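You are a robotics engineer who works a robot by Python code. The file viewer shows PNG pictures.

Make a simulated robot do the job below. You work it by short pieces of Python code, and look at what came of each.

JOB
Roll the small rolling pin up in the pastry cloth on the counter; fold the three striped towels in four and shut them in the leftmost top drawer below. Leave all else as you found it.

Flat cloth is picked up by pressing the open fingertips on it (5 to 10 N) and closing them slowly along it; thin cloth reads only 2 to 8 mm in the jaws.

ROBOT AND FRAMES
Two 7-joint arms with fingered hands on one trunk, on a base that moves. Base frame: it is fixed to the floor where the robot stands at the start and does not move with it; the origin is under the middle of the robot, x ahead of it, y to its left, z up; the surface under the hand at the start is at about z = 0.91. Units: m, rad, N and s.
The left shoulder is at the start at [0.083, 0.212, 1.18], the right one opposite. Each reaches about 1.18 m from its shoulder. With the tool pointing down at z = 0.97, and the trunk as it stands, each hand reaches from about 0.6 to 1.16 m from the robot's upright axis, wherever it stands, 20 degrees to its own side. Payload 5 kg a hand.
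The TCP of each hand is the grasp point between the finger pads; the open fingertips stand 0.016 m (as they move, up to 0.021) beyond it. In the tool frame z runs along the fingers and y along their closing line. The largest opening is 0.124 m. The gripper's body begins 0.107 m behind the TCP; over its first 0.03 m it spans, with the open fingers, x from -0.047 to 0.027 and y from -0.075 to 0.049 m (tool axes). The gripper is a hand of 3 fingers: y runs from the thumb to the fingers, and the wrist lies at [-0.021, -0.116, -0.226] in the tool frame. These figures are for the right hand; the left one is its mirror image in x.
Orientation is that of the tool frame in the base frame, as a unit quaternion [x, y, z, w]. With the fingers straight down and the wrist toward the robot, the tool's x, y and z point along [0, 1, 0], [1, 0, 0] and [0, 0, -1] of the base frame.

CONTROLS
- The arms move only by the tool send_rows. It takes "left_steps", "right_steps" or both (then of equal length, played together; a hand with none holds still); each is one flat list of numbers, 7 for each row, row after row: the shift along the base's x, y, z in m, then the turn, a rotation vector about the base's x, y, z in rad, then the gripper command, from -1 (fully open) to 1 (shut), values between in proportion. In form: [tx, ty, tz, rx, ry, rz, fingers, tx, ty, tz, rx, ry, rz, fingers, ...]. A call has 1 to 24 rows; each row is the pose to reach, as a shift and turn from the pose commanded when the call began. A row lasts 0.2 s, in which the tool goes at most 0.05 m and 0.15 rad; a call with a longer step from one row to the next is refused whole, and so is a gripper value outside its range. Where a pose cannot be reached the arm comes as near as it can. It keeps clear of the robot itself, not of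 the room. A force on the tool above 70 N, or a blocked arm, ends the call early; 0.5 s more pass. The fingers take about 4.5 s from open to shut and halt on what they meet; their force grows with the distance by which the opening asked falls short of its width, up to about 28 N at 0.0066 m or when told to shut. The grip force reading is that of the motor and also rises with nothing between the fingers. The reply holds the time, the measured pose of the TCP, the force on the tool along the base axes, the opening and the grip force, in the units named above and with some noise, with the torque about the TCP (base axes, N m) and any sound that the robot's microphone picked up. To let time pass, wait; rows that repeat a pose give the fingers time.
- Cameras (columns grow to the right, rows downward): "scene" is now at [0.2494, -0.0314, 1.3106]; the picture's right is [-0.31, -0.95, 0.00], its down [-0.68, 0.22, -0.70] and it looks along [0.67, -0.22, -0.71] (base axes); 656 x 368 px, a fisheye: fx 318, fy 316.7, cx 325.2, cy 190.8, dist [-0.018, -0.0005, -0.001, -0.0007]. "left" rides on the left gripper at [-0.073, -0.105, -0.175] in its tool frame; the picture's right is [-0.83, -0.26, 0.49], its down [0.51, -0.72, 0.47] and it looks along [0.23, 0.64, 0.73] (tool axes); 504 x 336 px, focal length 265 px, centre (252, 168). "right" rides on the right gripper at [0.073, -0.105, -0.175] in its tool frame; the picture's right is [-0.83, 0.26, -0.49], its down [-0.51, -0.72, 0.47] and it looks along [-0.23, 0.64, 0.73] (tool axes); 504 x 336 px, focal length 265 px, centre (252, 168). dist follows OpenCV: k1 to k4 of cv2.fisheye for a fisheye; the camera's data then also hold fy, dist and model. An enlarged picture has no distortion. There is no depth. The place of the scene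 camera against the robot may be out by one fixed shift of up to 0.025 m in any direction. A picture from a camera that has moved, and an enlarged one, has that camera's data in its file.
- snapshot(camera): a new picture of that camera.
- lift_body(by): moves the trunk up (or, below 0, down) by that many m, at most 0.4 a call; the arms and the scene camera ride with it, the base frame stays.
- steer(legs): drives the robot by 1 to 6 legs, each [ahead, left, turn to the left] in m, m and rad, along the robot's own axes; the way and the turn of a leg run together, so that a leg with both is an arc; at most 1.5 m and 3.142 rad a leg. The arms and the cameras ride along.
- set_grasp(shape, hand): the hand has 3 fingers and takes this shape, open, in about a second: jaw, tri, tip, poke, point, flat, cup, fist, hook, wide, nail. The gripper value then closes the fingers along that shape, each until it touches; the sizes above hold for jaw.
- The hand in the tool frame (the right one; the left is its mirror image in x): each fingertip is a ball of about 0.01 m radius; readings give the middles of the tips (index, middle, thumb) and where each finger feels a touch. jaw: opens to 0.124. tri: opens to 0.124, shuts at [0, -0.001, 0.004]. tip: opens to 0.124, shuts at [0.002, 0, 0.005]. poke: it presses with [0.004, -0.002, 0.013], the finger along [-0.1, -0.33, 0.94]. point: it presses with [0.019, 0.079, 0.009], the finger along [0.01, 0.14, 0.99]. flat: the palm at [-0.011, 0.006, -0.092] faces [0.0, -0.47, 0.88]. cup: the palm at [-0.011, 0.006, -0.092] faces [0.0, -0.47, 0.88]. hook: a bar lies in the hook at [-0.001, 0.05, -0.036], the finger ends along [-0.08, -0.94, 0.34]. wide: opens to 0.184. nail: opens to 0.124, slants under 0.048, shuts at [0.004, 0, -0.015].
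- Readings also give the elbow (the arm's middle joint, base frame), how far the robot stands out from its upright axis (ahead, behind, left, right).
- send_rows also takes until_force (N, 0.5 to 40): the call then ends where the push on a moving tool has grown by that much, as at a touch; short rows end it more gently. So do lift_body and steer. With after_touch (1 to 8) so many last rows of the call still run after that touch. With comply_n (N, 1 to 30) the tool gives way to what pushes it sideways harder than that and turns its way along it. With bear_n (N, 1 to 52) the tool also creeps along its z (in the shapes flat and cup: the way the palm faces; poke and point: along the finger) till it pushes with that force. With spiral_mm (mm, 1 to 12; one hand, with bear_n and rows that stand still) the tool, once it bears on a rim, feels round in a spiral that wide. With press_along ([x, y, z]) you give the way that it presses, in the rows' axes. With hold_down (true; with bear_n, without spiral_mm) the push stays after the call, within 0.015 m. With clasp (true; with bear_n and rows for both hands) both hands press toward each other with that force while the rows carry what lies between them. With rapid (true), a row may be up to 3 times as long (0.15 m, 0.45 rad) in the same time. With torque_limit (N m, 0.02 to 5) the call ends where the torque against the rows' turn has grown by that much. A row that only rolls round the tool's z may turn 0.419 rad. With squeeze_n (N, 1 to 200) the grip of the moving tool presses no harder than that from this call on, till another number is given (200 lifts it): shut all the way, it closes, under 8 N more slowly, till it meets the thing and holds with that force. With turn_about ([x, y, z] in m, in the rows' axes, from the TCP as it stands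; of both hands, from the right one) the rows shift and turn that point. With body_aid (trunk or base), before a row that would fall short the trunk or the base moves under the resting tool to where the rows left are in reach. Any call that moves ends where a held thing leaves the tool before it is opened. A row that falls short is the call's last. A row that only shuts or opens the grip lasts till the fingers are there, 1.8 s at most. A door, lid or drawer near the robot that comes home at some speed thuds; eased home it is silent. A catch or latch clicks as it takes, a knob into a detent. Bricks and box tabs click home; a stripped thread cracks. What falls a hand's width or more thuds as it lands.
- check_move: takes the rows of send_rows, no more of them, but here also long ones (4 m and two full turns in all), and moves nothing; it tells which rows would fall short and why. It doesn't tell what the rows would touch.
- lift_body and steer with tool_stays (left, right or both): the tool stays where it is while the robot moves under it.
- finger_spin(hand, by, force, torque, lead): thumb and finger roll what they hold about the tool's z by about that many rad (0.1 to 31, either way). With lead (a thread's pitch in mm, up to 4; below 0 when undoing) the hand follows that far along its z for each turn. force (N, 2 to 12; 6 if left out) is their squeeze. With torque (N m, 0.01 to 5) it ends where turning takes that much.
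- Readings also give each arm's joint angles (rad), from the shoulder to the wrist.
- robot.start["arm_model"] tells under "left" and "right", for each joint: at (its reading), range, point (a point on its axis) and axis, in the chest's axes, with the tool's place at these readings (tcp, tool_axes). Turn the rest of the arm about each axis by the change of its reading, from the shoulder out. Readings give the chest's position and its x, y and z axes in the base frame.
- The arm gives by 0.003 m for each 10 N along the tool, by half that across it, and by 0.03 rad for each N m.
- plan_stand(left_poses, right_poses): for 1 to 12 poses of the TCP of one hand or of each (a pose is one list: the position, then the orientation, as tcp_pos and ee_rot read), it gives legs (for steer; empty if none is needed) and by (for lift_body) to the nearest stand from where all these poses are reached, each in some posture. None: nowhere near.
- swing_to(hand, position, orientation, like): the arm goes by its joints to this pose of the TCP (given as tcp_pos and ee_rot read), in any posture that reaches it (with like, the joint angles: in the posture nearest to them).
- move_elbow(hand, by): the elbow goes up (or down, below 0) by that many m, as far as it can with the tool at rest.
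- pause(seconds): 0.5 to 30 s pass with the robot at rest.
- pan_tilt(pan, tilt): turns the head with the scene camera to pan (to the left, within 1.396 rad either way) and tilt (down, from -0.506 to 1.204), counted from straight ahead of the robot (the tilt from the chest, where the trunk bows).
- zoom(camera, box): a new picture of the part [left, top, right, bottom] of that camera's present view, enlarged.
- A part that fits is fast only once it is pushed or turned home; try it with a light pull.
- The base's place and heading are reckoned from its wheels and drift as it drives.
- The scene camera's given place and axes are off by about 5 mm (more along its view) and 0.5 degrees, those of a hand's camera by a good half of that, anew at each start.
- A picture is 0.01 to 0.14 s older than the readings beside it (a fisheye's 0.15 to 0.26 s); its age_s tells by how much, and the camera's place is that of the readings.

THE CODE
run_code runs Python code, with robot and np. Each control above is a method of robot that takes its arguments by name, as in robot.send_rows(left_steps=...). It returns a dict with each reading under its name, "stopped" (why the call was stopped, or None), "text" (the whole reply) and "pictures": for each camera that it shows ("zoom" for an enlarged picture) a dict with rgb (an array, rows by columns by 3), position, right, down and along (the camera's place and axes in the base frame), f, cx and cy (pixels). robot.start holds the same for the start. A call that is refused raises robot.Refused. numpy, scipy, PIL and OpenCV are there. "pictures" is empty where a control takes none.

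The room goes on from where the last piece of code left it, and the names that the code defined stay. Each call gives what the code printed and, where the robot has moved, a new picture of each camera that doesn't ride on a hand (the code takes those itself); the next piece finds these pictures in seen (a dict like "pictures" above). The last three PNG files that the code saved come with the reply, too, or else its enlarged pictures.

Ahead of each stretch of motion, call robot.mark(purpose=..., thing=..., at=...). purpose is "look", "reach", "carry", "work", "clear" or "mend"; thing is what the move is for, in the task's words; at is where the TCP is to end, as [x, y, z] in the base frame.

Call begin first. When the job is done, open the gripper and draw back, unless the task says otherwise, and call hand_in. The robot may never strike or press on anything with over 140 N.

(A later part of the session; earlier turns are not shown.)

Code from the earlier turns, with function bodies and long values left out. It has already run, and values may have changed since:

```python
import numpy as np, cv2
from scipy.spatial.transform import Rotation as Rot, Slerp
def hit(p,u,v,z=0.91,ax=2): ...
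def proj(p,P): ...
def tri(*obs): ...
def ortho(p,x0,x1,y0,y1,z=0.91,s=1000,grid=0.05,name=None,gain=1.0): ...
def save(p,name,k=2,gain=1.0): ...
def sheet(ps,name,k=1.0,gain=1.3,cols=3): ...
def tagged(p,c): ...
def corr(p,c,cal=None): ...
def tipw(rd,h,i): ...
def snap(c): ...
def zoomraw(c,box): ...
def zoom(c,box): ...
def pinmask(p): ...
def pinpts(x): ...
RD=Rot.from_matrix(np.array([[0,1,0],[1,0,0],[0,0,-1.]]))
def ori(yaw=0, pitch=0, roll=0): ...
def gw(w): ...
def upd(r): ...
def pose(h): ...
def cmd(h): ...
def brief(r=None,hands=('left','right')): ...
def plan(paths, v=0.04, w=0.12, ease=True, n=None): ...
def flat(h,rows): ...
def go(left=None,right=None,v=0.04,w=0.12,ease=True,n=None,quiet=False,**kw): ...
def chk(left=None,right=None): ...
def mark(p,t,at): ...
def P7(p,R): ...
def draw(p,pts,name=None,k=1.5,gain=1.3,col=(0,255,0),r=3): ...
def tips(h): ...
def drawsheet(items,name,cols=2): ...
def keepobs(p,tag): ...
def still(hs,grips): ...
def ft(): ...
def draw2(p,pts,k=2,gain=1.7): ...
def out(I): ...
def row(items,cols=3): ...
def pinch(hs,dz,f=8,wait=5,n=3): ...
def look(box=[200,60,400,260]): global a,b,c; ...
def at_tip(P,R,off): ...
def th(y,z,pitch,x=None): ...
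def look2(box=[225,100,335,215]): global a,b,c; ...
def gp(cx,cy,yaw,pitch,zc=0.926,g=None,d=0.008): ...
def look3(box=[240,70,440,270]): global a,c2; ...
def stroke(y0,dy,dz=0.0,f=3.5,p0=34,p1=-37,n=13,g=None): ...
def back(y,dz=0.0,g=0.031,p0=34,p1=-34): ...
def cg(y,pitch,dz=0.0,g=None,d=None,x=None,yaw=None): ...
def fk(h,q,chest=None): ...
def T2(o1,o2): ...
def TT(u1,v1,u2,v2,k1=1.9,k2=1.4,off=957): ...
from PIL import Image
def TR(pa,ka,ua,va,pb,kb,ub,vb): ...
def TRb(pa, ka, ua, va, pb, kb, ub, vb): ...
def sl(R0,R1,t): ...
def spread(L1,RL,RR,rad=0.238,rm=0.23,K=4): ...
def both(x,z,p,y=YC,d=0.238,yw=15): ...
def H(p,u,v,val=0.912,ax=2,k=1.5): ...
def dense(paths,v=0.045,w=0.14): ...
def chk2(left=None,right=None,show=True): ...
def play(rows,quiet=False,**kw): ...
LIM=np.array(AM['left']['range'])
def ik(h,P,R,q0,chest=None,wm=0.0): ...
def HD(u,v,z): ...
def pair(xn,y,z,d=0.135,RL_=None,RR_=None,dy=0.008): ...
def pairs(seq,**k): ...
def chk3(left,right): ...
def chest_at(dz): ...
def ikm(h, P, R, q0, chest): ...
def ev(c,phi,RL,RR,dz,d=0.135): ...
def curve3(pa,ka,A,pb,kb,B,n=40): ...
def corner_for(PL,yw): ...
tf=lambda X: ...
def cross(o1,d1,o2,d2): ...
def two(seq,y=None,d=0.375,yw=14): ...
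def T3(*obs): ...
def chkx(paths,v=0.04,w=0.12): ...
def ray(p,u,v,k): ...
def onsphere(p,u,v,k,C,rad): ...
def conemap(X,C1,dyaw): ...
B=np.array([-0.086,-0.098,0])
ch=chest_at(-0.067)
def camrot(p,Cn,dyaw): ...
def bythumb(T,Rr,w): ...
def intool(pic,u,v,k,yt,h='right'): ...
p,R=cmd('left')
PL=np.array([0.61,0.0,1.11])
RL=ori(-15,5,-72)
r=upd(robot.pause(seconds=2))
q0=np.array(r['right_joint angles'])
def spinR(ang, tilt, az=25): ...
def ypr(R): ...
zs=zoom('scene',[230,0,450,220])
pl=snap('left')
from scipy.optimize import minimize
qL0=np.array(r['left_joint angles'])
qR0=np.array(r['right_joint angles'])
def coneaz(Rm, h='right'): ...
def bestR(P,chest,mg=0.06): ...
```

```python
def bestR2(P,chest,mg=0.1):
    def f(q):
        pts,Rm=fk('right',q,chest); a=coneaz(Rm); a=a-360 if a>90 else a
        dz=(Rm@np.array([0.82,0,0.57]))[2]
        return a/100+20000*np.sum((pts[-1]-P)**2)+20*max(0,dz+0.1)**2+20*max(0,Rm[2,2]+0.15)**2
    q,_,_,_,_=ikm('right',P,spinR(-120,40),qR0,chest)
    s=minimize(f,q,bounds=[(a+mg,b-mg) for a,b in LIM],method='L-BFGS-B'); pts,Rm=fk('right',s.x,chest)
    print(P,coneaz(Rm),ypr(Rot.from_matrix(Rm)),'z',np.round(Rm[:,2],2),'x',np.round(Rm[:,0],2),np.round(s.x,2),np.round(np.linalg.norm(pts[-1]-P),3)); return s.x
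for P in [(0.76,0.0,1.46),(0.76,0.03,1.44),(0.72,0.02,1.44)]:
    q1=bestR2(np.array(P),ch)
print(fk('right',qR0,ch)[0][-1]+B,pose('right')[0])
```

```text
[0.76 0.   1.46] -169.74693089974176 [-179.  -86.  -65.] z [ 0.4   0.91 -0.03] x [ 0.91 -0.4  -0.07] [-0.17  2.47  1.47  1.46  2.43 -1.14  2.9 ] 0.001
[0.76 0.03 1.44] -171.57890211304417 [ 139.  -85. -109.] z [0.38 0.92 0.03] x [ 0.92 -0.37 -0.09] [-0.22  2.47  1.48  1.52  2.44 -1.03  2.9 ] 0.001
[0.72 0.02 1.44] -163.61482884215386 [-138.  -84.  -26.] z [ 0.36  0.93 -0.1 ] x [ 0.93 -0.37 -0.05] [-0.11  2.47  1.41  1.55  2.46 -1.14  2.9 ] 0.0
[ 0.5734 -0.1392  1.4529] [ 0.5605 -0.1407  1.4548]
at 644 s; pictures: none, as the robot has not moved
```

```python
q1=bestR2(np.array([0.745,0.01,1.46]),ch,mg=0.13)
off=pose('right')[0]-(fk('right',qR0,ch)[0][-1]+B); dR=pose('right')[1]*Rot.from_matrix(fk('right',qR0,ch)[1]).inv()
Rw=[]; P0=pose('right')[0]; P1=fk('right',q1,ch)[0][-1]+B+off
for t in np.linspace(0,1,7)[1:]:
    pts,Rm=fk('right',qR0+(q1-qR0)*t,ch); Rw.append((P0+(P1-P0)*t,dR*Rot.from_matrix(Rm),None))
    print(np.round(Rw[-1][0],3),np.round(pts[-1]+B+off,3),round(coneaz(Rm)))
PL=np.array([0.58,0.07,1.10]); RL=ori(5,5,-72)
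Lw=[(pose('left')[0]+(PL-pose('left')[0])*t,sl(pose('left')[1],RL,t),None) for t in np.linspace(0,1,7)[1:]]
if chkx(dict(left=Lw,right=Rw),v=0.03,w=0.11):
    mark('work','green striped towel',P1)
    r=go(left=Lw,right=Rw,v=0.03,w=0.11)
    r=upd(robot.pause(seconds=4)); print(r['right_joint angles'])
    pl=snap('left'); pr=snap('right')
    out(draw(zoom('scene',[210,0,430,220]),[],k=1.2)); row([draw(pl,[]),draw(pr,[])],cols=2)
```

```text
[0.745 0.01  1.46 ] -171.02766171535265 [ 133.  -85. -116.] z [0.37 0.93 0.04] x [ 0.93 -0.36 -0.08] [-0.18  2.44  1.47  1.52  2.48 -1.06  2.87] 0.001
[ 0.575 -0.132  1.456] [ 0.572 -0.119  1.451] 21
[ 0.589 -0.124  1.457] [ 0.584 -0.102  1.453] -8
[ 0.603 -0.115  1.458] [ 0.598 -0.09   1.457] -50
[ 0.617 -0.107  1.459] [ 0.614 -0.085  1.461] -100
[ 0.631 -0.099  1.46 ] [ 0.631 -0.085  1.463] -142
[ 0.646 -0.09   1.461] [ 0.646 -0.09   1.461] -171
31 OK
t 652.0 stopped: None
  left [0.5808 0.07   1.1001] ypr [  5.1   5.1 -72.5] F [-0.4, 0.1, -0.8] w 0.041 ff 0.0 elb [0.1108, 0.5671, 1.2061]
  right [ 0.6454 -0.0901  1.4615] ypr [ 125.8  -85.2 -123.1] F [-0.3, 0.9, -0.1] w 0.0 ff 28.2 elb [0.2532, -0.589, 1.4111]
   > left joints allow a turn about the tool's z of: [0.0, -2.793]
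   > right joints allow a turn about the tool's z of: [0.524, -1.222]
[-0.044, 2.456, 1.246, 1.529, 2.66, -0.991, 2.751]
at 656 s; pictures: scene, p369.png, p370.png
```

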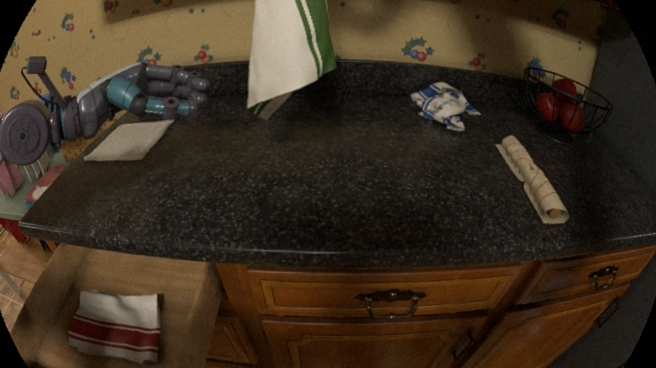

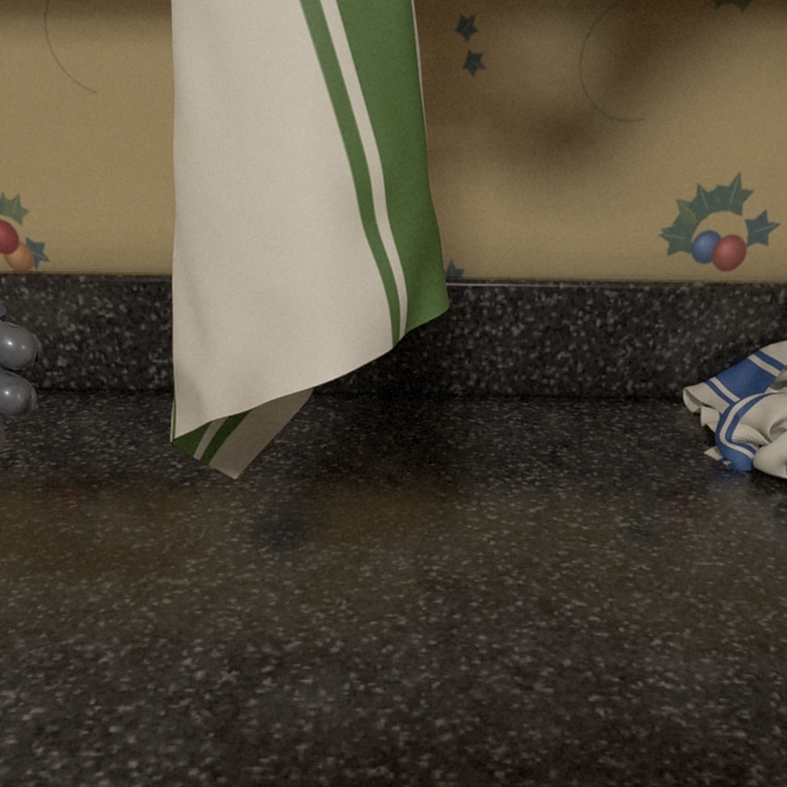

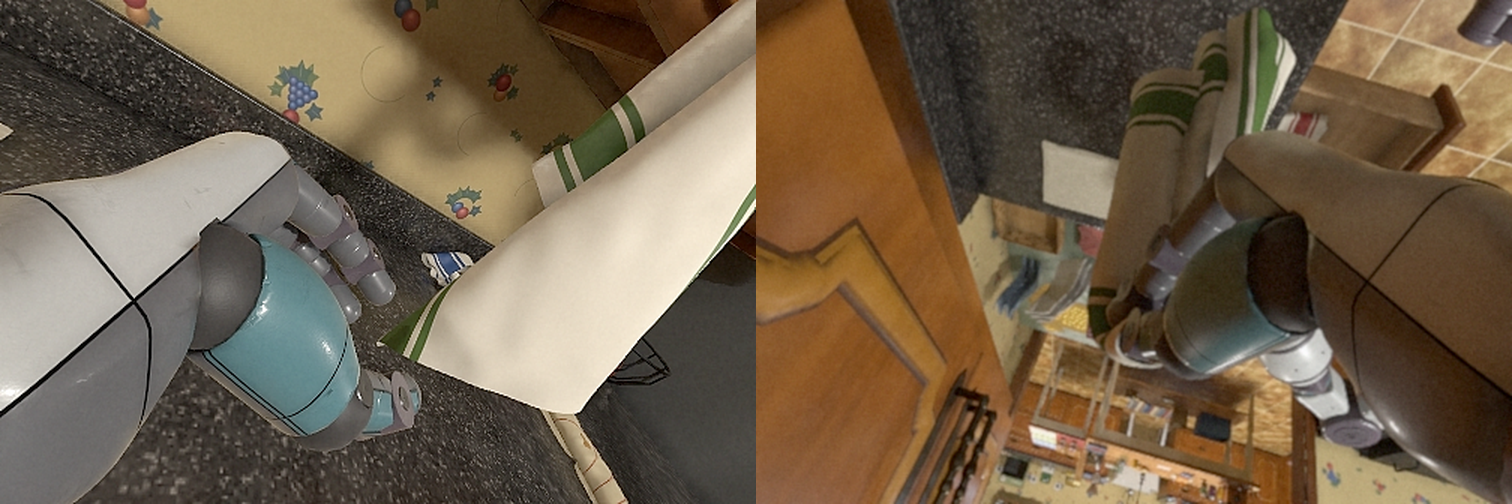

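```python
q=qR0.copy()
for P,Rr in [((0.56,-0.14,1.53),ori(108,35,-15)),((0.56,-0.14,1.53),ori(108,30,-30)),((0.56,-0.14,1.53),ori(115,40,-25)),((0.54,-0.15,1.53),ori(112,35,-25)),((0.50,-0.12,1.36),ori(108,30,-25)),((0.48,-0.12,1.30),ori(100,30,-10))]:
    q,e,m,j,el=ikm('right',np.array(P)-B,Rr,np.array([-0.16,2.5,1.68,1.28,2.32,-1.18,-0.7]),ch); print('R',P,ypr(Rr),'e%.3f m%.2f j%d'%(e,m,j),np.round(q,2))
for P,Rr in [((0.55,-0.09,1.07),ori(-75,0,-60)),((0.55,-0.09,1.07),ori(-65,0,-60)),((0.55,-0.09,1.07),ori(-65,-10,-70)),((0.88,-0.12,1.12),ori(-85,20,20)),((0.88,-0.12,1.12),ori(-85,30,0)),((0.90,-0.14,1.12),ori(-85,25,40))]:
    q,e,m,j,el=ikm('left',np.array(P)-B,Rr,qL0,ch); print('L',P,ypr(Rr),'e%.3f m%.2f j%d'%(e,m,j),np.round(q,2))
zs=zoom('scene',[210,0,430,220]); pl=snap('left')
print('K2',TR(zs,1.2,236,478,pl,1.5,378,343),pose('right')[0])
```

```text
R (0.56, -0.14, 1.53) [108.  35. -15.] e0.000 m0.03 j2 [-0.46  2.54  2.06  1.23  2.61 -1.35 -0.77]
R (0.56, -0.14, 1.53) [108.  30. -30.] e0.000 m0.13 j2 [-0.34  2.43  1.89  1.39  2.56 -1.15 -0.88]
R (0.56, -0.14, 1.53) [115.  40. -25.] e0.000 m0.07 j2 [-0.54  2.5   2.14  1.32  2.61 -1.23 -0.86]
R (0.54, -0.15, 1.53) [112.  35. -25.] e0.000 m0.11 j2 [-0.46  2.45  2.07  1.37  2.59 -1.24 -0.83]
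R (0.5, -0.12, 1.36) [108.  30. -25.] e0.000 m0.33 j2 [-0.53  2.24  1.9   1.85  2.52 -0.94 -0.82]
R (0.48, -0.12, 1.3) [100.  30. -10.] e0.000 m0.34 j2 [-0.62  2.22  1.91  1.92  2.52 -0.97 -0.66]
L (0.55, -0.09, 1.07) [-75.  -0. -60.] e0.000 m0.10 j2 [-0.94  2.47  1.69  1.54  2.69 -1.37 -0.12]
L (0.55, -0.09, 1.07) [-65.   0. -60.] e0.000 m0.19 j2 [-0.93  2.38  1.67  1.64  2.66 -1.2  -0.04]
L (0.55, -0.09, 1.07) [-65. -10. -70.] e0.000 m0.16 j2 [-0.96  2.41  1.67  1.59  2.7  -1.28  0.15]
L (0.88, -0.12, 1.12) [-85.  20.  20.] e0.036 m0.00 j2 [-0.73  2.57  1.57  1.29  2.24 -0.73 -1.01]
L (0.88, -0.12, 1.12) [-85.  30.   0.] e0.066 m0.00 j2 [-0.78  2.57  1.57  1.17  2.66 -0.88 -1.14]
L (0.9, -0.14, 1.12) [-85.  25.  40.] e0.014 m0.00 j2 [-0.77  2.57  1.57  1.41  1.87 -0.4  -0.84]
K2 (array([ 0.6543, -0.0152,  1.0267]), array([0.0001, 0.0001])) [ 0.6451 -0.0899  1.4616]
at 656 s; pictures: 974_zoom.png
```

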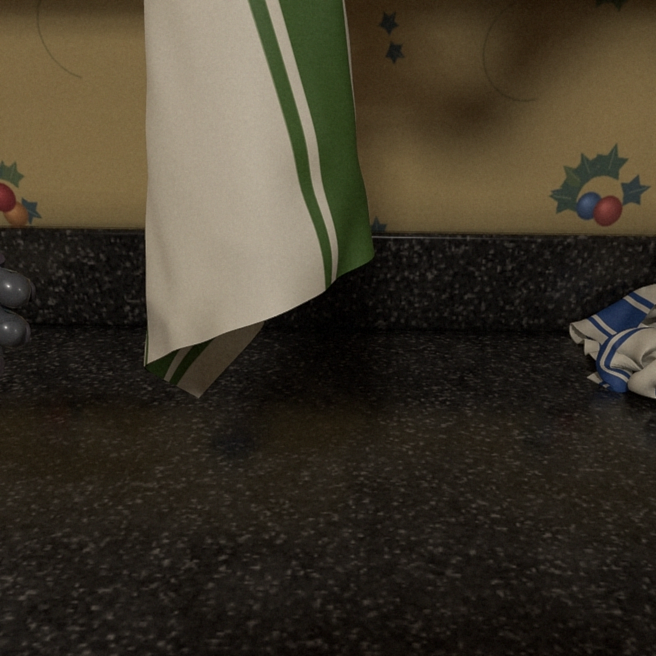

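```python
qa=np.array(r['right_joint angles']); P0,R0=pose('right')
P2=np.array([0.55,-0.13,1.53]); R2=ori(110,35,-25)
q2,_,_,_,_=ikm('right',P2-B,R2,np.array([-0.46,2.45,2.07,1.37,2.59,-1.24,-0.83]),ch)
qs=[qa+(qR0-qa)*t for t in (0.25,0.5,0.75)]
Rs=[dR*Rot.from_matrix(fk('right',q,ch)[1]) for q in qs]+[ori(18,42,0),ori(50,40,-8),ori(80,37,-17),R2]
n=len(Rs); Rw=[(P0+(P2-P0)*(i+1)/n,Rs[i],None) for i in range(n)]
PL=np.array([0.645,0.045,1.115]); RL=ori(-62,0,-60); pL,RL0=pose('left')
Lw=[(pL+(PL-pL)*(i+1)/n+np.array([0,0.04*np.sin(np.pi*(i+1)/n),0]),sl(RL0,RL,(i+1)/n),gw(0.036)) for i in range(n)]
if chkx(dict(left=Lw,right=Rw),v=0.03,w=0.125):
    mark('mend','green striped towel',P2)
    r=go(left=Lw,right=Rw,v=0.03,w=0.125)
    r=upd(robot.pause(seconds=5)); print(r['right_joint angles'])
    pl=snap('left'); pr=snap('right'); zs=zoom('scene',[210,0,430,220])
    out(draw(zs,[],k=1.2)); row([draw(pl,[]),draw(pr,[])],cols=2)
```

```text
40 [('right', '19, 20, 21, 22, 23, 24 ', 'joint 5, 7 at its end (1 is at the shoulder); short by 0.005 m and 2.723 rad')]
at 656 s; pictures: scene
```

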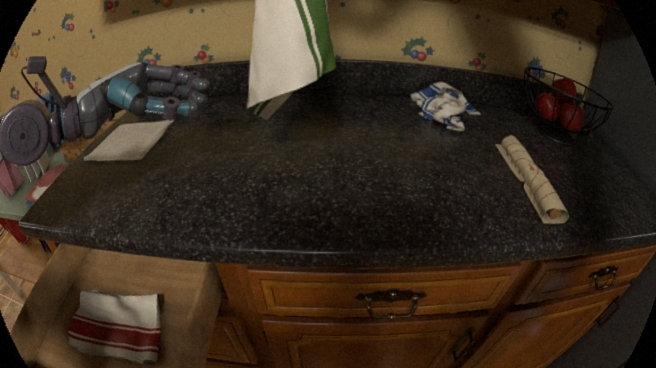

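```python
def sgo(paths,v=0.04,w=0.12,**kw):
    rows=plan(paths,v,w); N=len(next(iter(rows.values()))); nch=int(np.ceil(N/24)); sz=int(np.ceil(N/nch)); r=None
    for i in range(0,N,sz):
        chn={h:rr[i:i+sz] for h,rr in rows.items()}
        t=robot.check_move(**{h+'_steps':flat(h,rr) for h,rr in chn.items()})['text']
        if 'every row' not in t: print('chunk',i,t[:400]); return r
        r=play(chn,quiet=i+sz<N,**kw)
        if r['bad']: return r
    return r
mark('mend','green striped towel',P2)
r=sgo(dict(left=Lw,right=Rw),v=0.03,w=0.125)
r=upd(robot.pause(seconds=5)); print(r['right_joint angles'])
pl=snap('left'); pr=snap('right'); zs=zoom('scene',[210,0,430,220])
out(draw(zs,[],k=1.2)); row([draw(pl,[]),draw(pr,[])],cols=2)
```

```text
t 665.5 stopped: None
  left [0.6458 0.0446 1.1144] ypr [-62.1   0.1 -60.3] F [-0.6, -0.2, -0.9] w 0.037 ff 0.1 elb [0.367, 0.416, 1.165]
  right [ 0.5501 -0.1302  1.5305] ypr [110.   35.1 -25.2] F [-0.1, 0.1, -0.2] w 0.0 ff 28.3 elb [0.3362, -0.5839, 1.322]
   > left joints allow a turn about the tool's z of: [0.698, -1.745]
   > right joints allow a turn about the tool's z of: [2.443, -0.349]
[-0.415, 2.468, 1.955, 1.346, 2.621, -1.176, -0.859]
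at 671 s; pictures: scene, p371.png, p372.png
```

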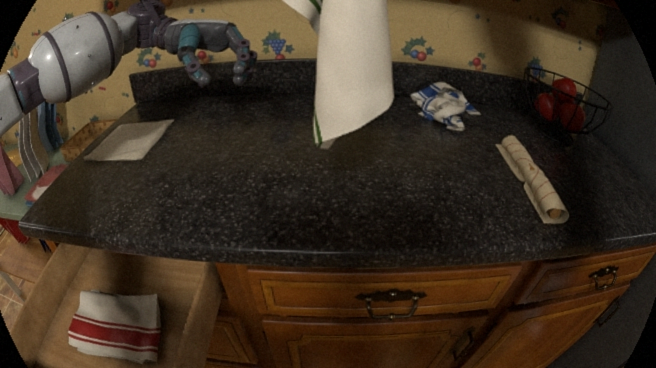

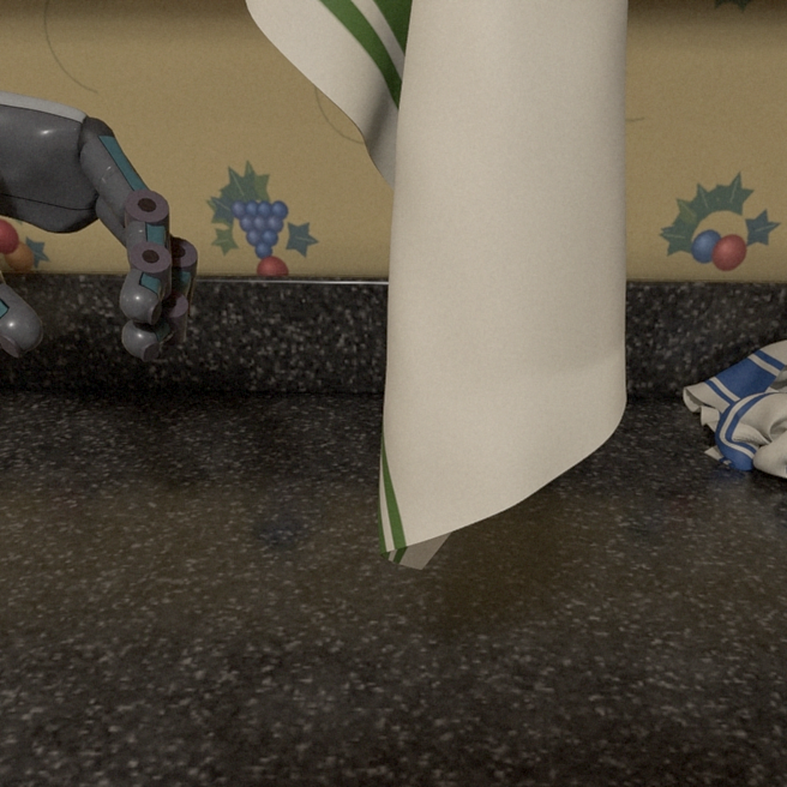

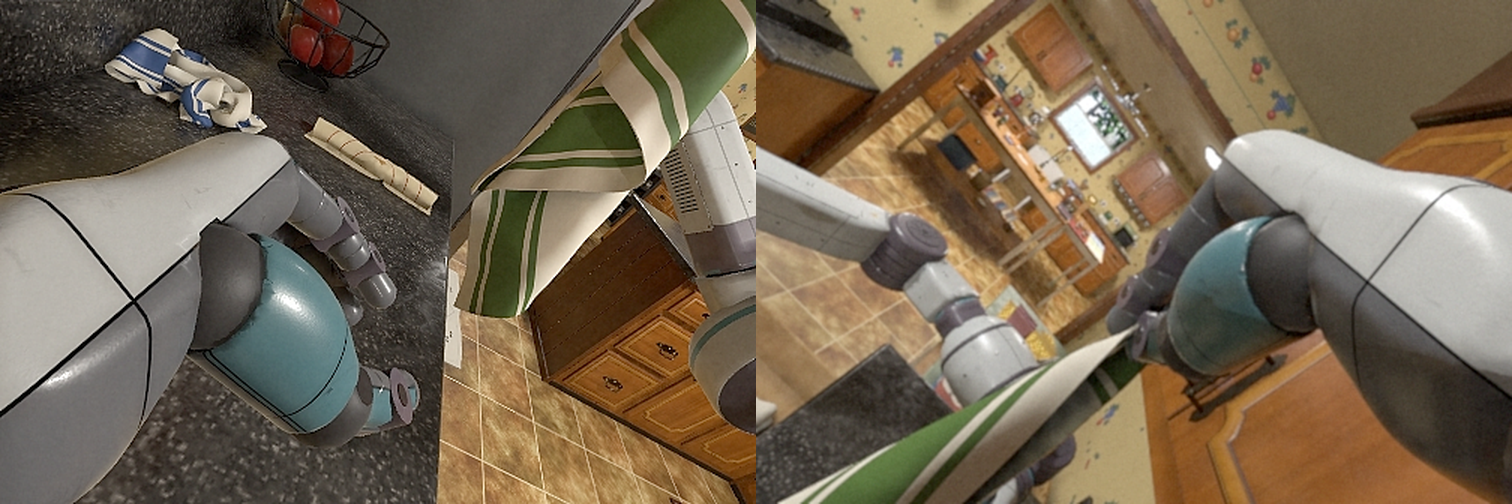

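```python
zs=zoom('scene',[290,80,380,170]); zl=zoom('left',[280,110,400,230])
row([draw(zs,[],k=1.2),draw(zl,[],k=2.0)],cols=2)
```

```text
at 671 s; pictures: none, as the robot has not moved
```

```python
def side(*ims):
    I=Image.new('RGB',(sum(i.width for i in ims),max(i.height for i in ims))); x=0
    for i in ims: I.paste(i,(x,0)); x+=i.width
    print('offsets',np.cumsum([0]+[i.width for i in ims])); return out(I)
side(draw(zs,[],k=1.2),draw(zl,[],k=2.0))
```

```text
offsets [   0  787 1795]
at 671 s; pictures: p374.png
```

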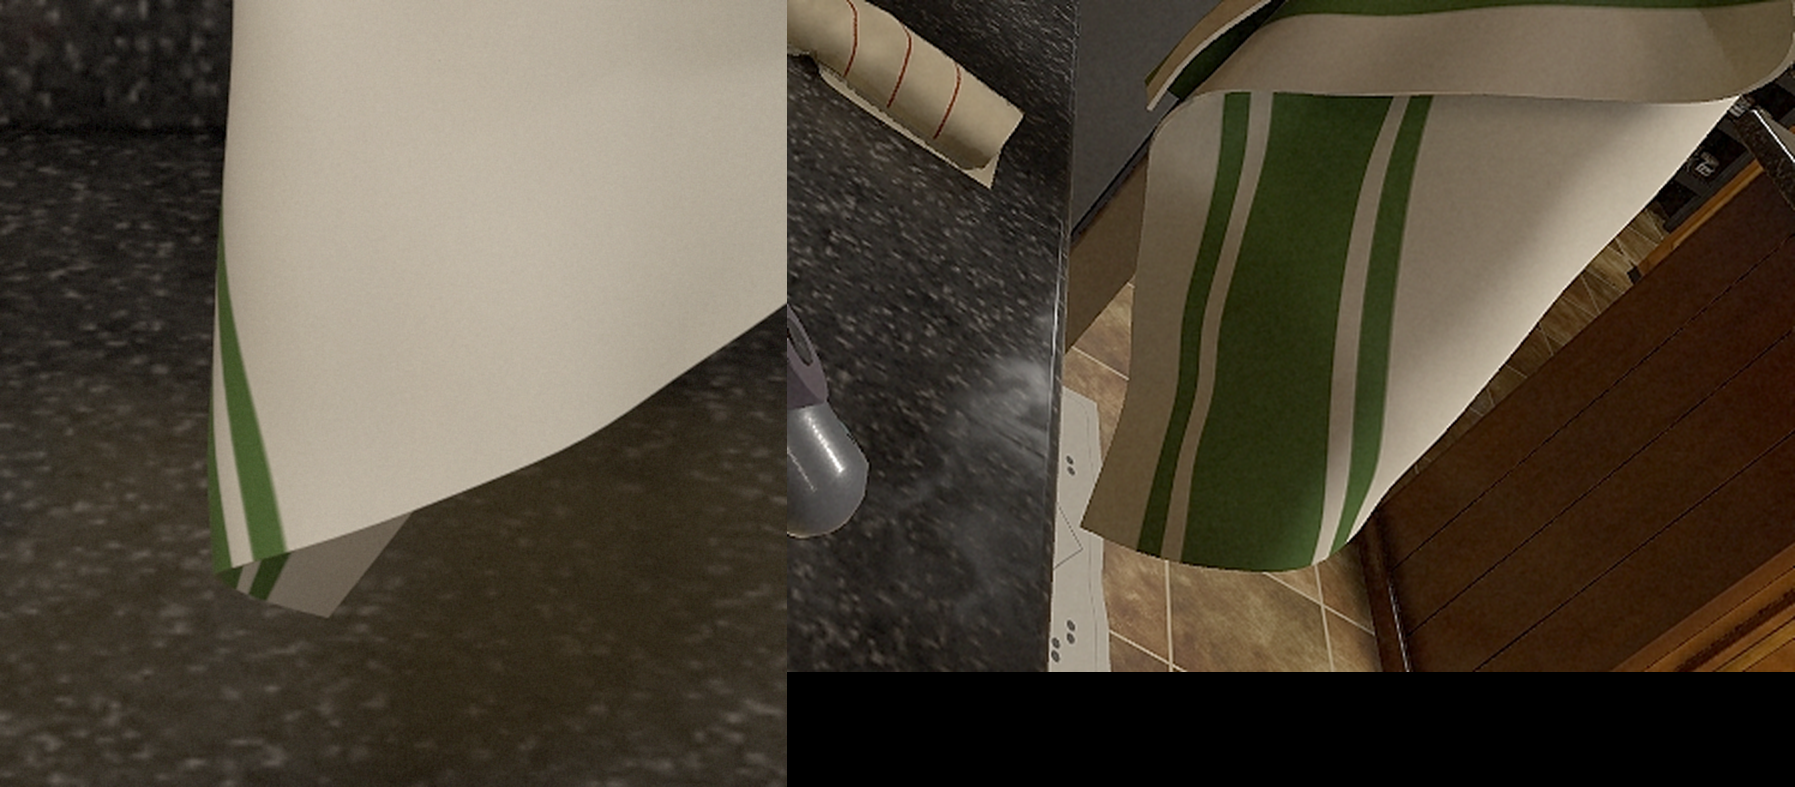

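```python
o=787
print('K2',TR(zs,1.2,329,617,zl,2,1080-o,526))
print('thin',TR(zs,1.2,264,600,zl,2,1138-o,547),'wide0',TR(zs,1.2,237,588,zl,2,1181-o,563))
print('wide1',TR(zs,1.2,231,568,zl,2,1313-o,564),'thin2',TR(zs,1.2,287,550,zl,2,1346-o,545))
c=curve3(zl,2,[(1080-o,526),(1100-o,470),(1122-o,405),(1135-o,290),(1148-o,170)],zs,1.2,[(329,617),(370,565),(410,512),(480,420),(560,315)])
print('K3?',onsphere(zl,1150-o,108,2,pose('right')[0],0.39),onsphere(zl,1145-o,78,2,pose('right')[0],0.39))
```

```text
K2 (array([ 0.5454, -0.1144,  1.036 ]), array([0.0019, 0.0019]))
thin (array([ 0.5341, -0.1044,  1.0459]), array([0.0023, 0.0023])) wide0 (array([ 0.5254, -0.0999,  1.0522]), array([0.0015, 0.0015]))
wide1 (array([ 0.4989, -0.1   ,  1.071 ]), array([0.0021, 0.0021])) thin2 (array([ 0.4924, -0.1071,  1.0769]), array([0.0015, 0.0015]))
(293, 526) [ 0.5461 -0.1153  1.0371] [0.0004 0.0004]
(313, 470) [ 0.5488 -0.125   1.0503] [0.0002 0.0002]
(335, 405) [ 0.552  -0.1356  1.0648] [0. 0.]
(348, 290) [ 0.5621 -0.151   1.0832] [0.0053 0.0053]
(361, 170) [ 0.5708 -0.1583  1.0951] [0.0213 0.0213]
K3? [array([0.6645, 0.0771, 1.2206]), array([ 0.6012, -0.1253,  1.144 ])] [array([0.6673, 0.0802, 1.2237]), array([ 0.6023, -0.1396,  1.1442])]
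at 671 s; pictures: none, as the robot has not moved
```

```python
PK=np.array([0.537,-0.113,1.055])
for yaw,pit,roll in [(-85,0,-72),(-80,0,-70),(-75,0,-70),(-80,10,-65),(-80,-8,-72)]:
    Rr=ori(yaw,pit,roll); q,e,m,j,el=ikm('left',PK-B,Rr,np.array(r['left_joint angles']),ch); print((yaw,pit,roll),'e%.3f m%.2f j%d'%(e,m,j),end=' ')
    chkx(dict(left=[(PK-Rr.apply([0,0,0.06]),Rr,None),(PK,Rr,None)]),v=0.025,w=0.08)
```

```text
(-85, 0, -72) e0.007 m0.00 j2 11 [('left', '5, 6, 7, 8, 9, 10, 11 ', 'joint 2, 5 at its end (1 is at the shoulder); short by 0.025 m and 0.07 rad')]
(-80, 0, -70) e0.000 m0.03 j2 11 [('left', '6, 7, 8, 9, 10 ', 'joint 2, 5 at its end (1 is at the shoulder); short by 0.022 m and 0.052 rad')]
(-75, 0, -70) e0.000 m0.07 j2 11 OK
(-80, 10, -65) e0.000 m0.05 j2 11 [('left', '7, 8 ', 'joint 2, 5 at its end (1 is at the shoulder); short by 0.019 m and 0.052 rad')]
(-80, -8, -72) e0.000 m0.01 j2 11 [('left', '5, 6, 7, 8, 9, 10 ', 'joint 2, 5 at its end (1 is at the shoulder); short by 0.013 m and 0.035 rad')]
at 671 s; pictures: scene
```

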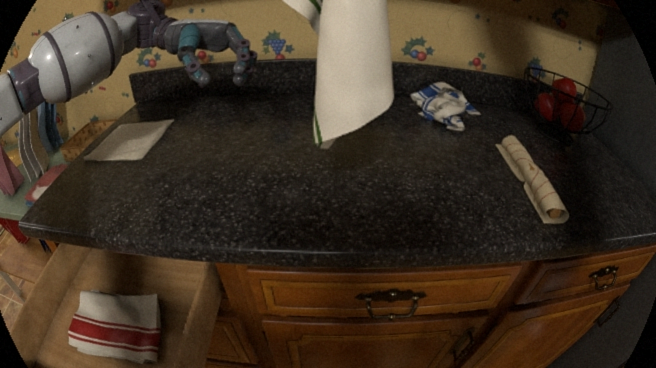

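```python
P2=np.array([0.535,-0.102,1.53]); R2=ori(116,38,-35)
RL=ori(-78,0,-70); PK=np.array([0.522,-0.085,1.055]); PL=PK-RL.apply([0,0,0.075])+[0,0,-0.012]
ok=chkx(dict(left=[(PL,RL,gw(0.05)),(PK,RL,None)],right=[(P2,R2,None),(P2,R2,None)]),v=0.02,w=0.06)
if ok:
    mark('reach','green striped towel',PL)
    r=go(left=[(PL,RL,gw(0.05))],right=[(P2,R2,None)],v=0.02,w=0.06)
    r=upd(robot.pause(seconds=4))
    zs=zoom('scene',[250,70,360,180]); zl=zoom('left',[220,130,400,290])
    side(draw(zs,[PK]+tips('left'),k=1.2),draw(zl,[PK]+tips('left'),k=2.0))
```

```text
12 OK
t 672.7 stopped: None
  left [ 0.5916 -0.0704  1.0681] ypr [-78.1  -0.  -69.9] F [-0.3, 0.0, -0.8] w 0.049 ff 0.1 elb [0.4212, 0.344, 1.1091]
  right [ 0.5352 -0.1022  1.5296] ypr [115.8  37.9 -35. ] F [-0.1, 0.3, -0.1] w 0.0 ff 27.8 elb [0.3361, -0.5971, 1.3051]
   > left joints allow a turn about the tool's z of: [0.0, -0.698]
   > right joints allow a turn about the tool's z of: [2.618, -0.524]
offsets [   0  787 1795]
at 677 s; pictures: scene, p375.png
```

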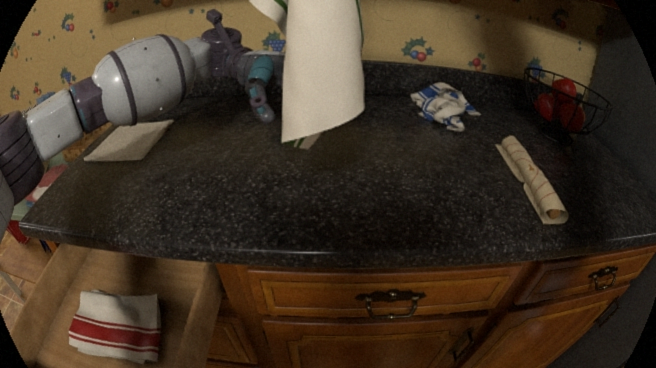

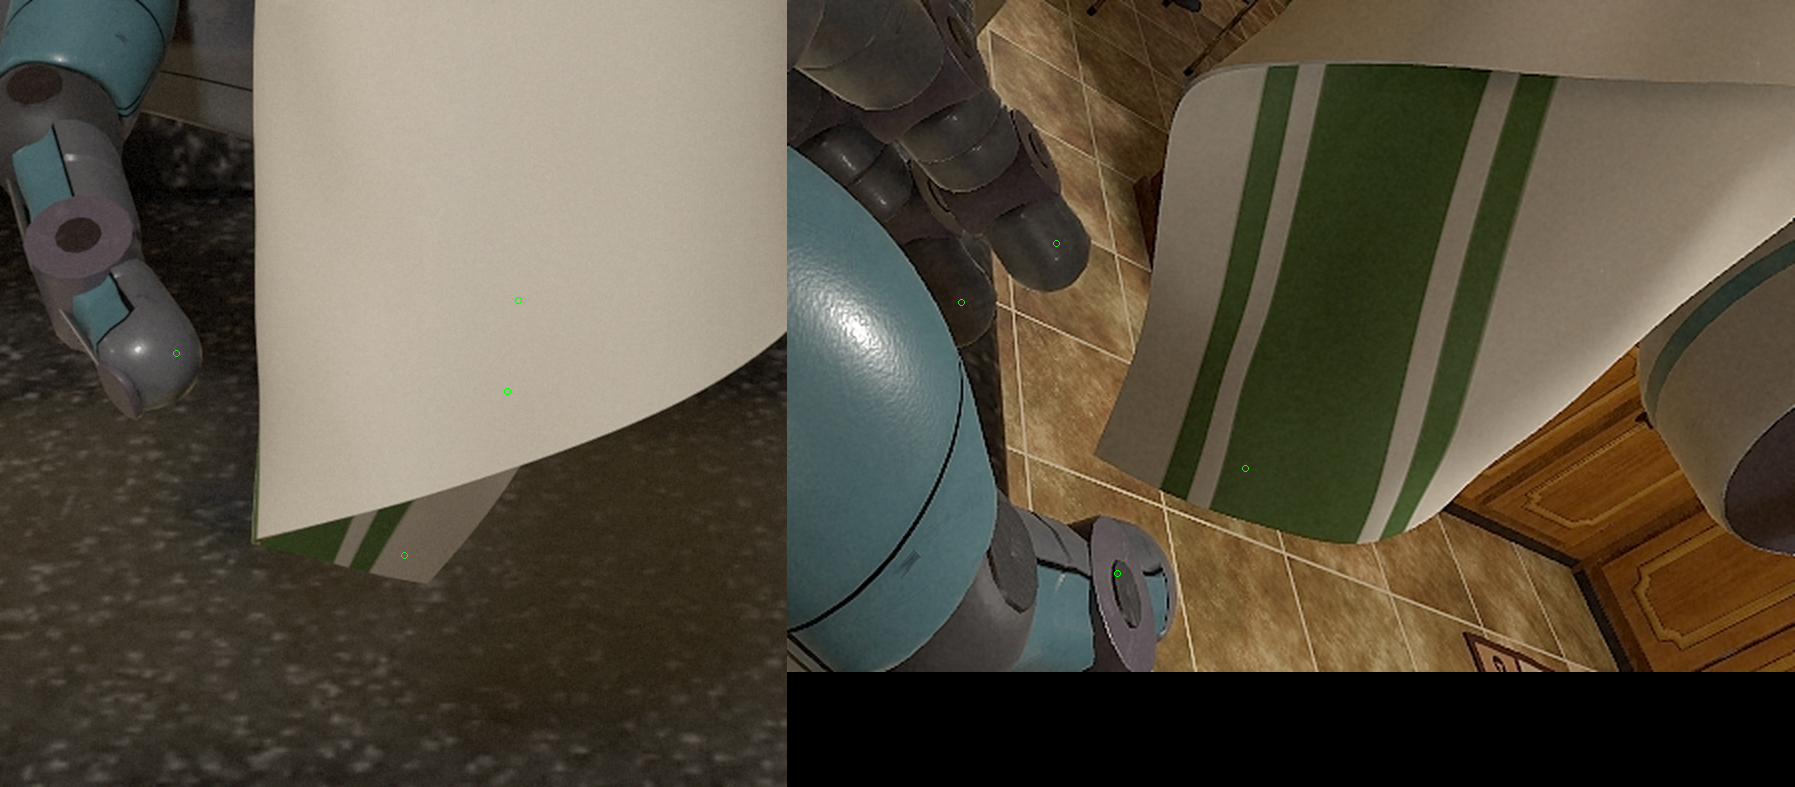

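```python
print('K2',TR(zs,1.2,429,582,zl,2,1094-o,456))
print('thin',TR(zs,1.2,367,571,zl,2,1161-o,489),'wide0',TR(zs,1.2,332,563,zl,2,1209-o,507))
c=curve3(zl,2,[(1094-o,456),(1115-o,410),(1135-o,355),(1152-o,270),(1165-o,160)],zs,1.2,[(429,582),(475,530),(519,466),(580,375),(640,280)])
print(tips('left'))
```

```text
K2 (array([ 0.5502, -0.0894,  1.034 ]), array([0.0017, 0.0017]))
thin (array([ 0.5394, -0.0784,  1.0429]), array([0.0021, 0.0021])) wide0 (array([ 0.5316, -0.0726,  1.0491]), array([0.0021, 0.0021]))
(307, 456) [ 0.5513 -0.0904  1.0355] [0.0002 0.0002]
(328, 410) [ 0.5514 -0.0976  1.0449] [0.0004 0.0004]
(348, 355) [ 0.5532 -0.1052  1.0561] [0.0002 0.0002]
(365, 270) [ 0.5591 -0.1165  1.0718] [0.0001 0.0001]
(378, 160) [ 0.5685 -0.1298  1.0901] [0.0016 0.0016]
[array([ 0.5913, -0.1056,  1.0748]), array([ 0.5993, -0.1034,  1.051 ]), array([ 0.5813, -0.0369,  1.0673])]
at 677 s; pictures: none, as the robot has not moved
```

```python
RL=ori(-77,0,-70)
Lw=[((0.575,-0.092,1.056),RL,gw(0.07)),((0.541,-0.097,1.052),RL,gw(0.07))]
if chkx(dict(left=Lw),v=0.008,w=0.05):
    mark('reach','green striped towel',(0.540,-0.090,1.056))
    r=go(left=Lw,v=0.008,w=0.05)
    zs=zoom('scene',[250,70,360,180]); zl=zoom('left',[200,130,380,290])
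    side(draw(zs,tips('left'),k=1.2),draw(zl,[pose('left')[0]]+tips('left'),k=2.0))
```

```text
10 OK
t 679.5 stopped: None
  left [ 0.5414 -0.0974  1.0518] ypr [-77.   -0.1 -70. ] F [-0.5, -0.3, -0.8] w 0.0682 ff 0.1 elb [0.4061, 0.3681, 1.1029]
   > left joints allow a turn about the tool's z of: [0.349, -1.047]
offsets [   0  787 1795]
at 679 s; pictures: scene, p376.png
```

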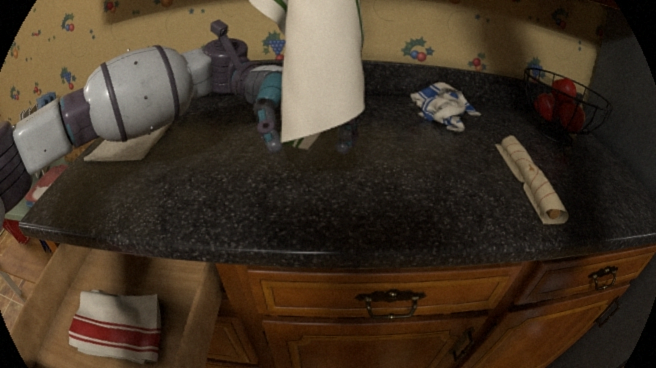

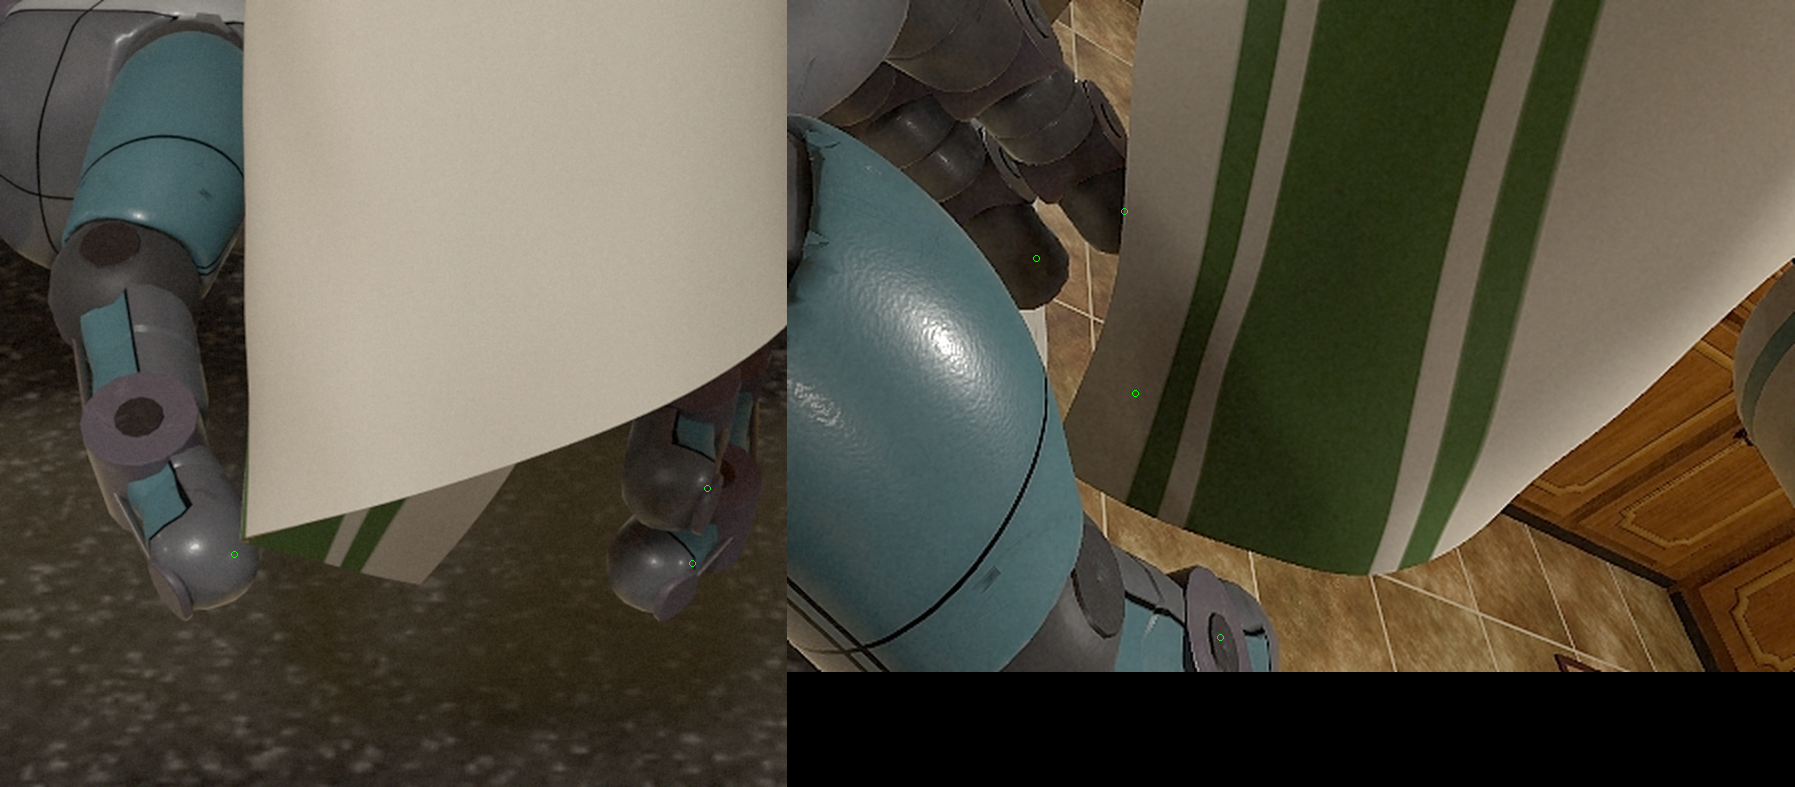

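```python
p,R=cmd('left'); q=np.array([0.538,-0.089,1.057])
r=play({'left':[(p+(q-p)*0.5,R,gw(0.05)),(q,R,gw(0.035)),(q,R,1.0),(q,R,1.0),(q,R,1.0)]})
zl=zoom('left',[200,130,380,290]); out(draw(zl,[],k=1.6))
RL0=cmd('left')[1]; RR0=cmd('right')[1]; PR0=cmd('right')[0]
for RL1,RR1,PR1 in [(ori(-80,20,45),ori(105,25,-60),(0.52,-0.09,1.33)),(ori(-75,15,40),ori(105,25,-50),(0.52,-0.09,1.33))]:
    Lw=[];Rw=[]
    for t in (0.25,0.5,0.75,1):
        a=np.radians(66*t); Pr=PR0+(np.array(PR1)-PR0)*t**1.3; d=np.array([np.sin(a)*np.cos(0.14),np.sin(a)*np.sin(0.14)+0.012*(1-t),-np.cos(a)])*0.45
        Rw.append((Pr,sl(RR0,RR1,t),None)); Lw.append((Pr+d,sl(RL0,RL1,t),None))
    print([np.round(x[0],3) for x in Lw]); ok=chkx(dict(left=Lw,right=Rw),v=0.03,w=0.11)
    if ok: break
```

```text
t 683.0 stopped: None
  left [ 0.5385 -0.0892  1.0566] ypr [-77.1  -0.  -70. ] F [-0.7, 0.0, -0.8] w 0.0 ff 27.9 elb [0.4019, 0.3749, 1.1062]
   > left joints allow a turn about the tool's z of: [0.349, -1.222]
[array([ 0.659, -0.078,  1.066]), array([ 0.772, -0.06 ,  1.071]), array([ 0.864, -0.045,  1.1  ]), array([ 0.927, -0.033,  1.147])]
22 [('left', '6, 7, 8, 9, 10, 11, 12, 13, 14, 15, 16 ', 'joint 2 at its end (1 is at the shoulder); short by 0.007 m and 0.035 rad')]
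[array([ 0.659, -0.078,  1.066]), array([ 0.772, -0.06 ,  1.071]), array([ 0.864, -0.045,  1.1  ]), array([ 0.927, -0.033,  1.147])]
21 [('left', '5, 6, 7, 8, 9, 10, 11, 12, 13, 14, 15, 16, 17, 18, 19, 20, 21 ', 'joint 2 at its end (1 is at the shoulder); short by 0.005 m and 0.017 rad')]
at 684 s; pictures: scene, p377.png
```

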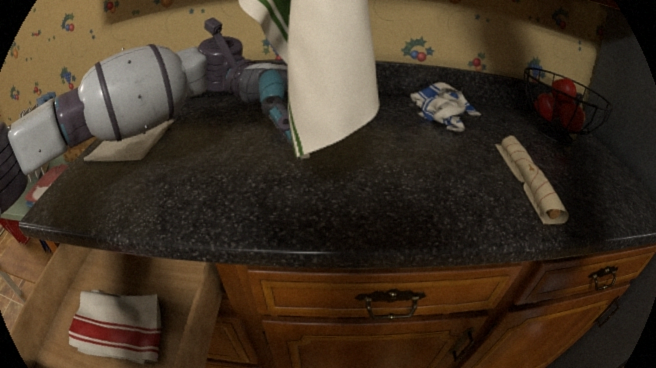

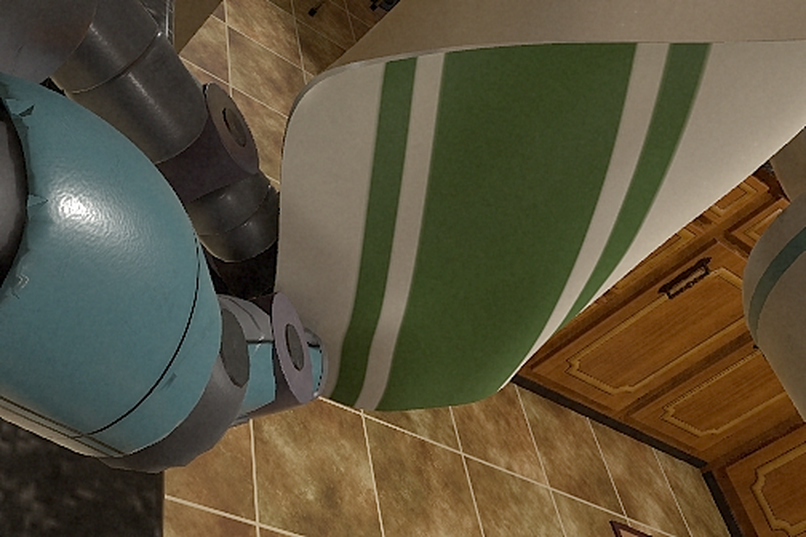

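```python
def pullpath(RL1,RR1,PR1,az,amax=66,rad=0.45):
    Lw=[];Rw=[]
    for t in (0.25,0.5,0.75,1):
        a=np.radians(amax*t); Pr=PR0+(np.array(PR1)-PR0)*t; d=np.array([np.sin(a)*np.cos(az),np.sin(a)*np.sin(az)+0.02*(1-t),-np.cos(a)])*rad
        Rw.append((Pr,sl(RR0,RR1,t),None)); Lw.append((Pr+d,sl(RL0,RL1,min(1,t*1.2)),None))
    return Lw,Rw
for RL1,RR1,PR1,az in [(ori(-75,30,10),ori(105,25,-50),(0.46,-0.06,1.33),0.2),(ori(-70,30,10),ori(105,25,-45),(0.46,-0.03,1.33),0.2),(ori(-65,25,10),ori(105,25,-45),(0.45,-0.02,1.33),0.25)]:
    Lw,Rw=pullpath(RL1,RR1,PR1,az); print([np.round(x[0],3) for x in Lw]); ok=chkx(dict(left=Lw,right=Rw),v=0.03,w=0.11)
    if ok: break
```

```text
[array([ 0.642, -0.059,  1.049]), array([ 0.738, -0.028,  1.053]), array([ 0.814, -0.   ,  1.088]), array([0.863, 0.022, 1.147])]
18 OK
at 685 s; pictures: scene
```

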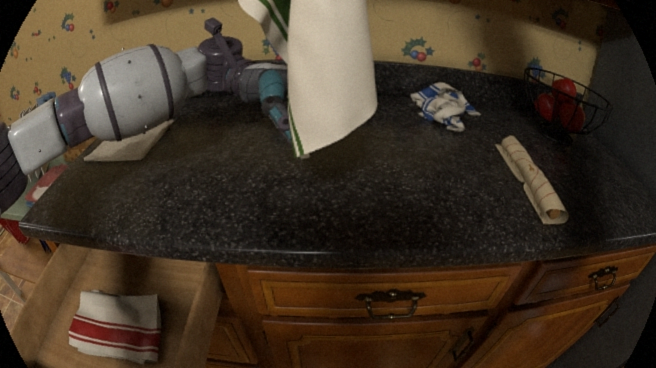

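```python
mark('work','green striped towel',Lw[-1][0])
r=go(left=Lw,right=Rw,v=0.03,w=0.11)
r=upd(robot.pause(seconds=1.5))
pl=snap('left'); pr=snap('right'); zs=zoom('scene',[170,0,430,220])
out(draw(zs,[],k=1.2)); side(draw(pl,[]),draw(pr,[]))
```

```text
t 689.7 stopped: None
  left [0.8632 0.0228 1.1469] ypr [-75.   29.8   9.8] F [-0.7, 0.0, -0.9] w 0.0 ff 28.1 elb [0.3961, 0.3789, 1.159]
  right [ 0.4599 -0.0596  1.33  ] ypr [105.1  25.1 -50. ] F [-0.2, 0.4, -0.2] w 0.0 ff 28.2 elb [0.234, -0.68, 1.314]
   > left joints allow a turn about the tool's z of: [0.175, -2.094]
   > right joints allow a turn about the tool's z of: [0.0, -1.745]
offsets [   0  756 1512]
at 691 s; pictures: scene, p378.png, p379.png
```

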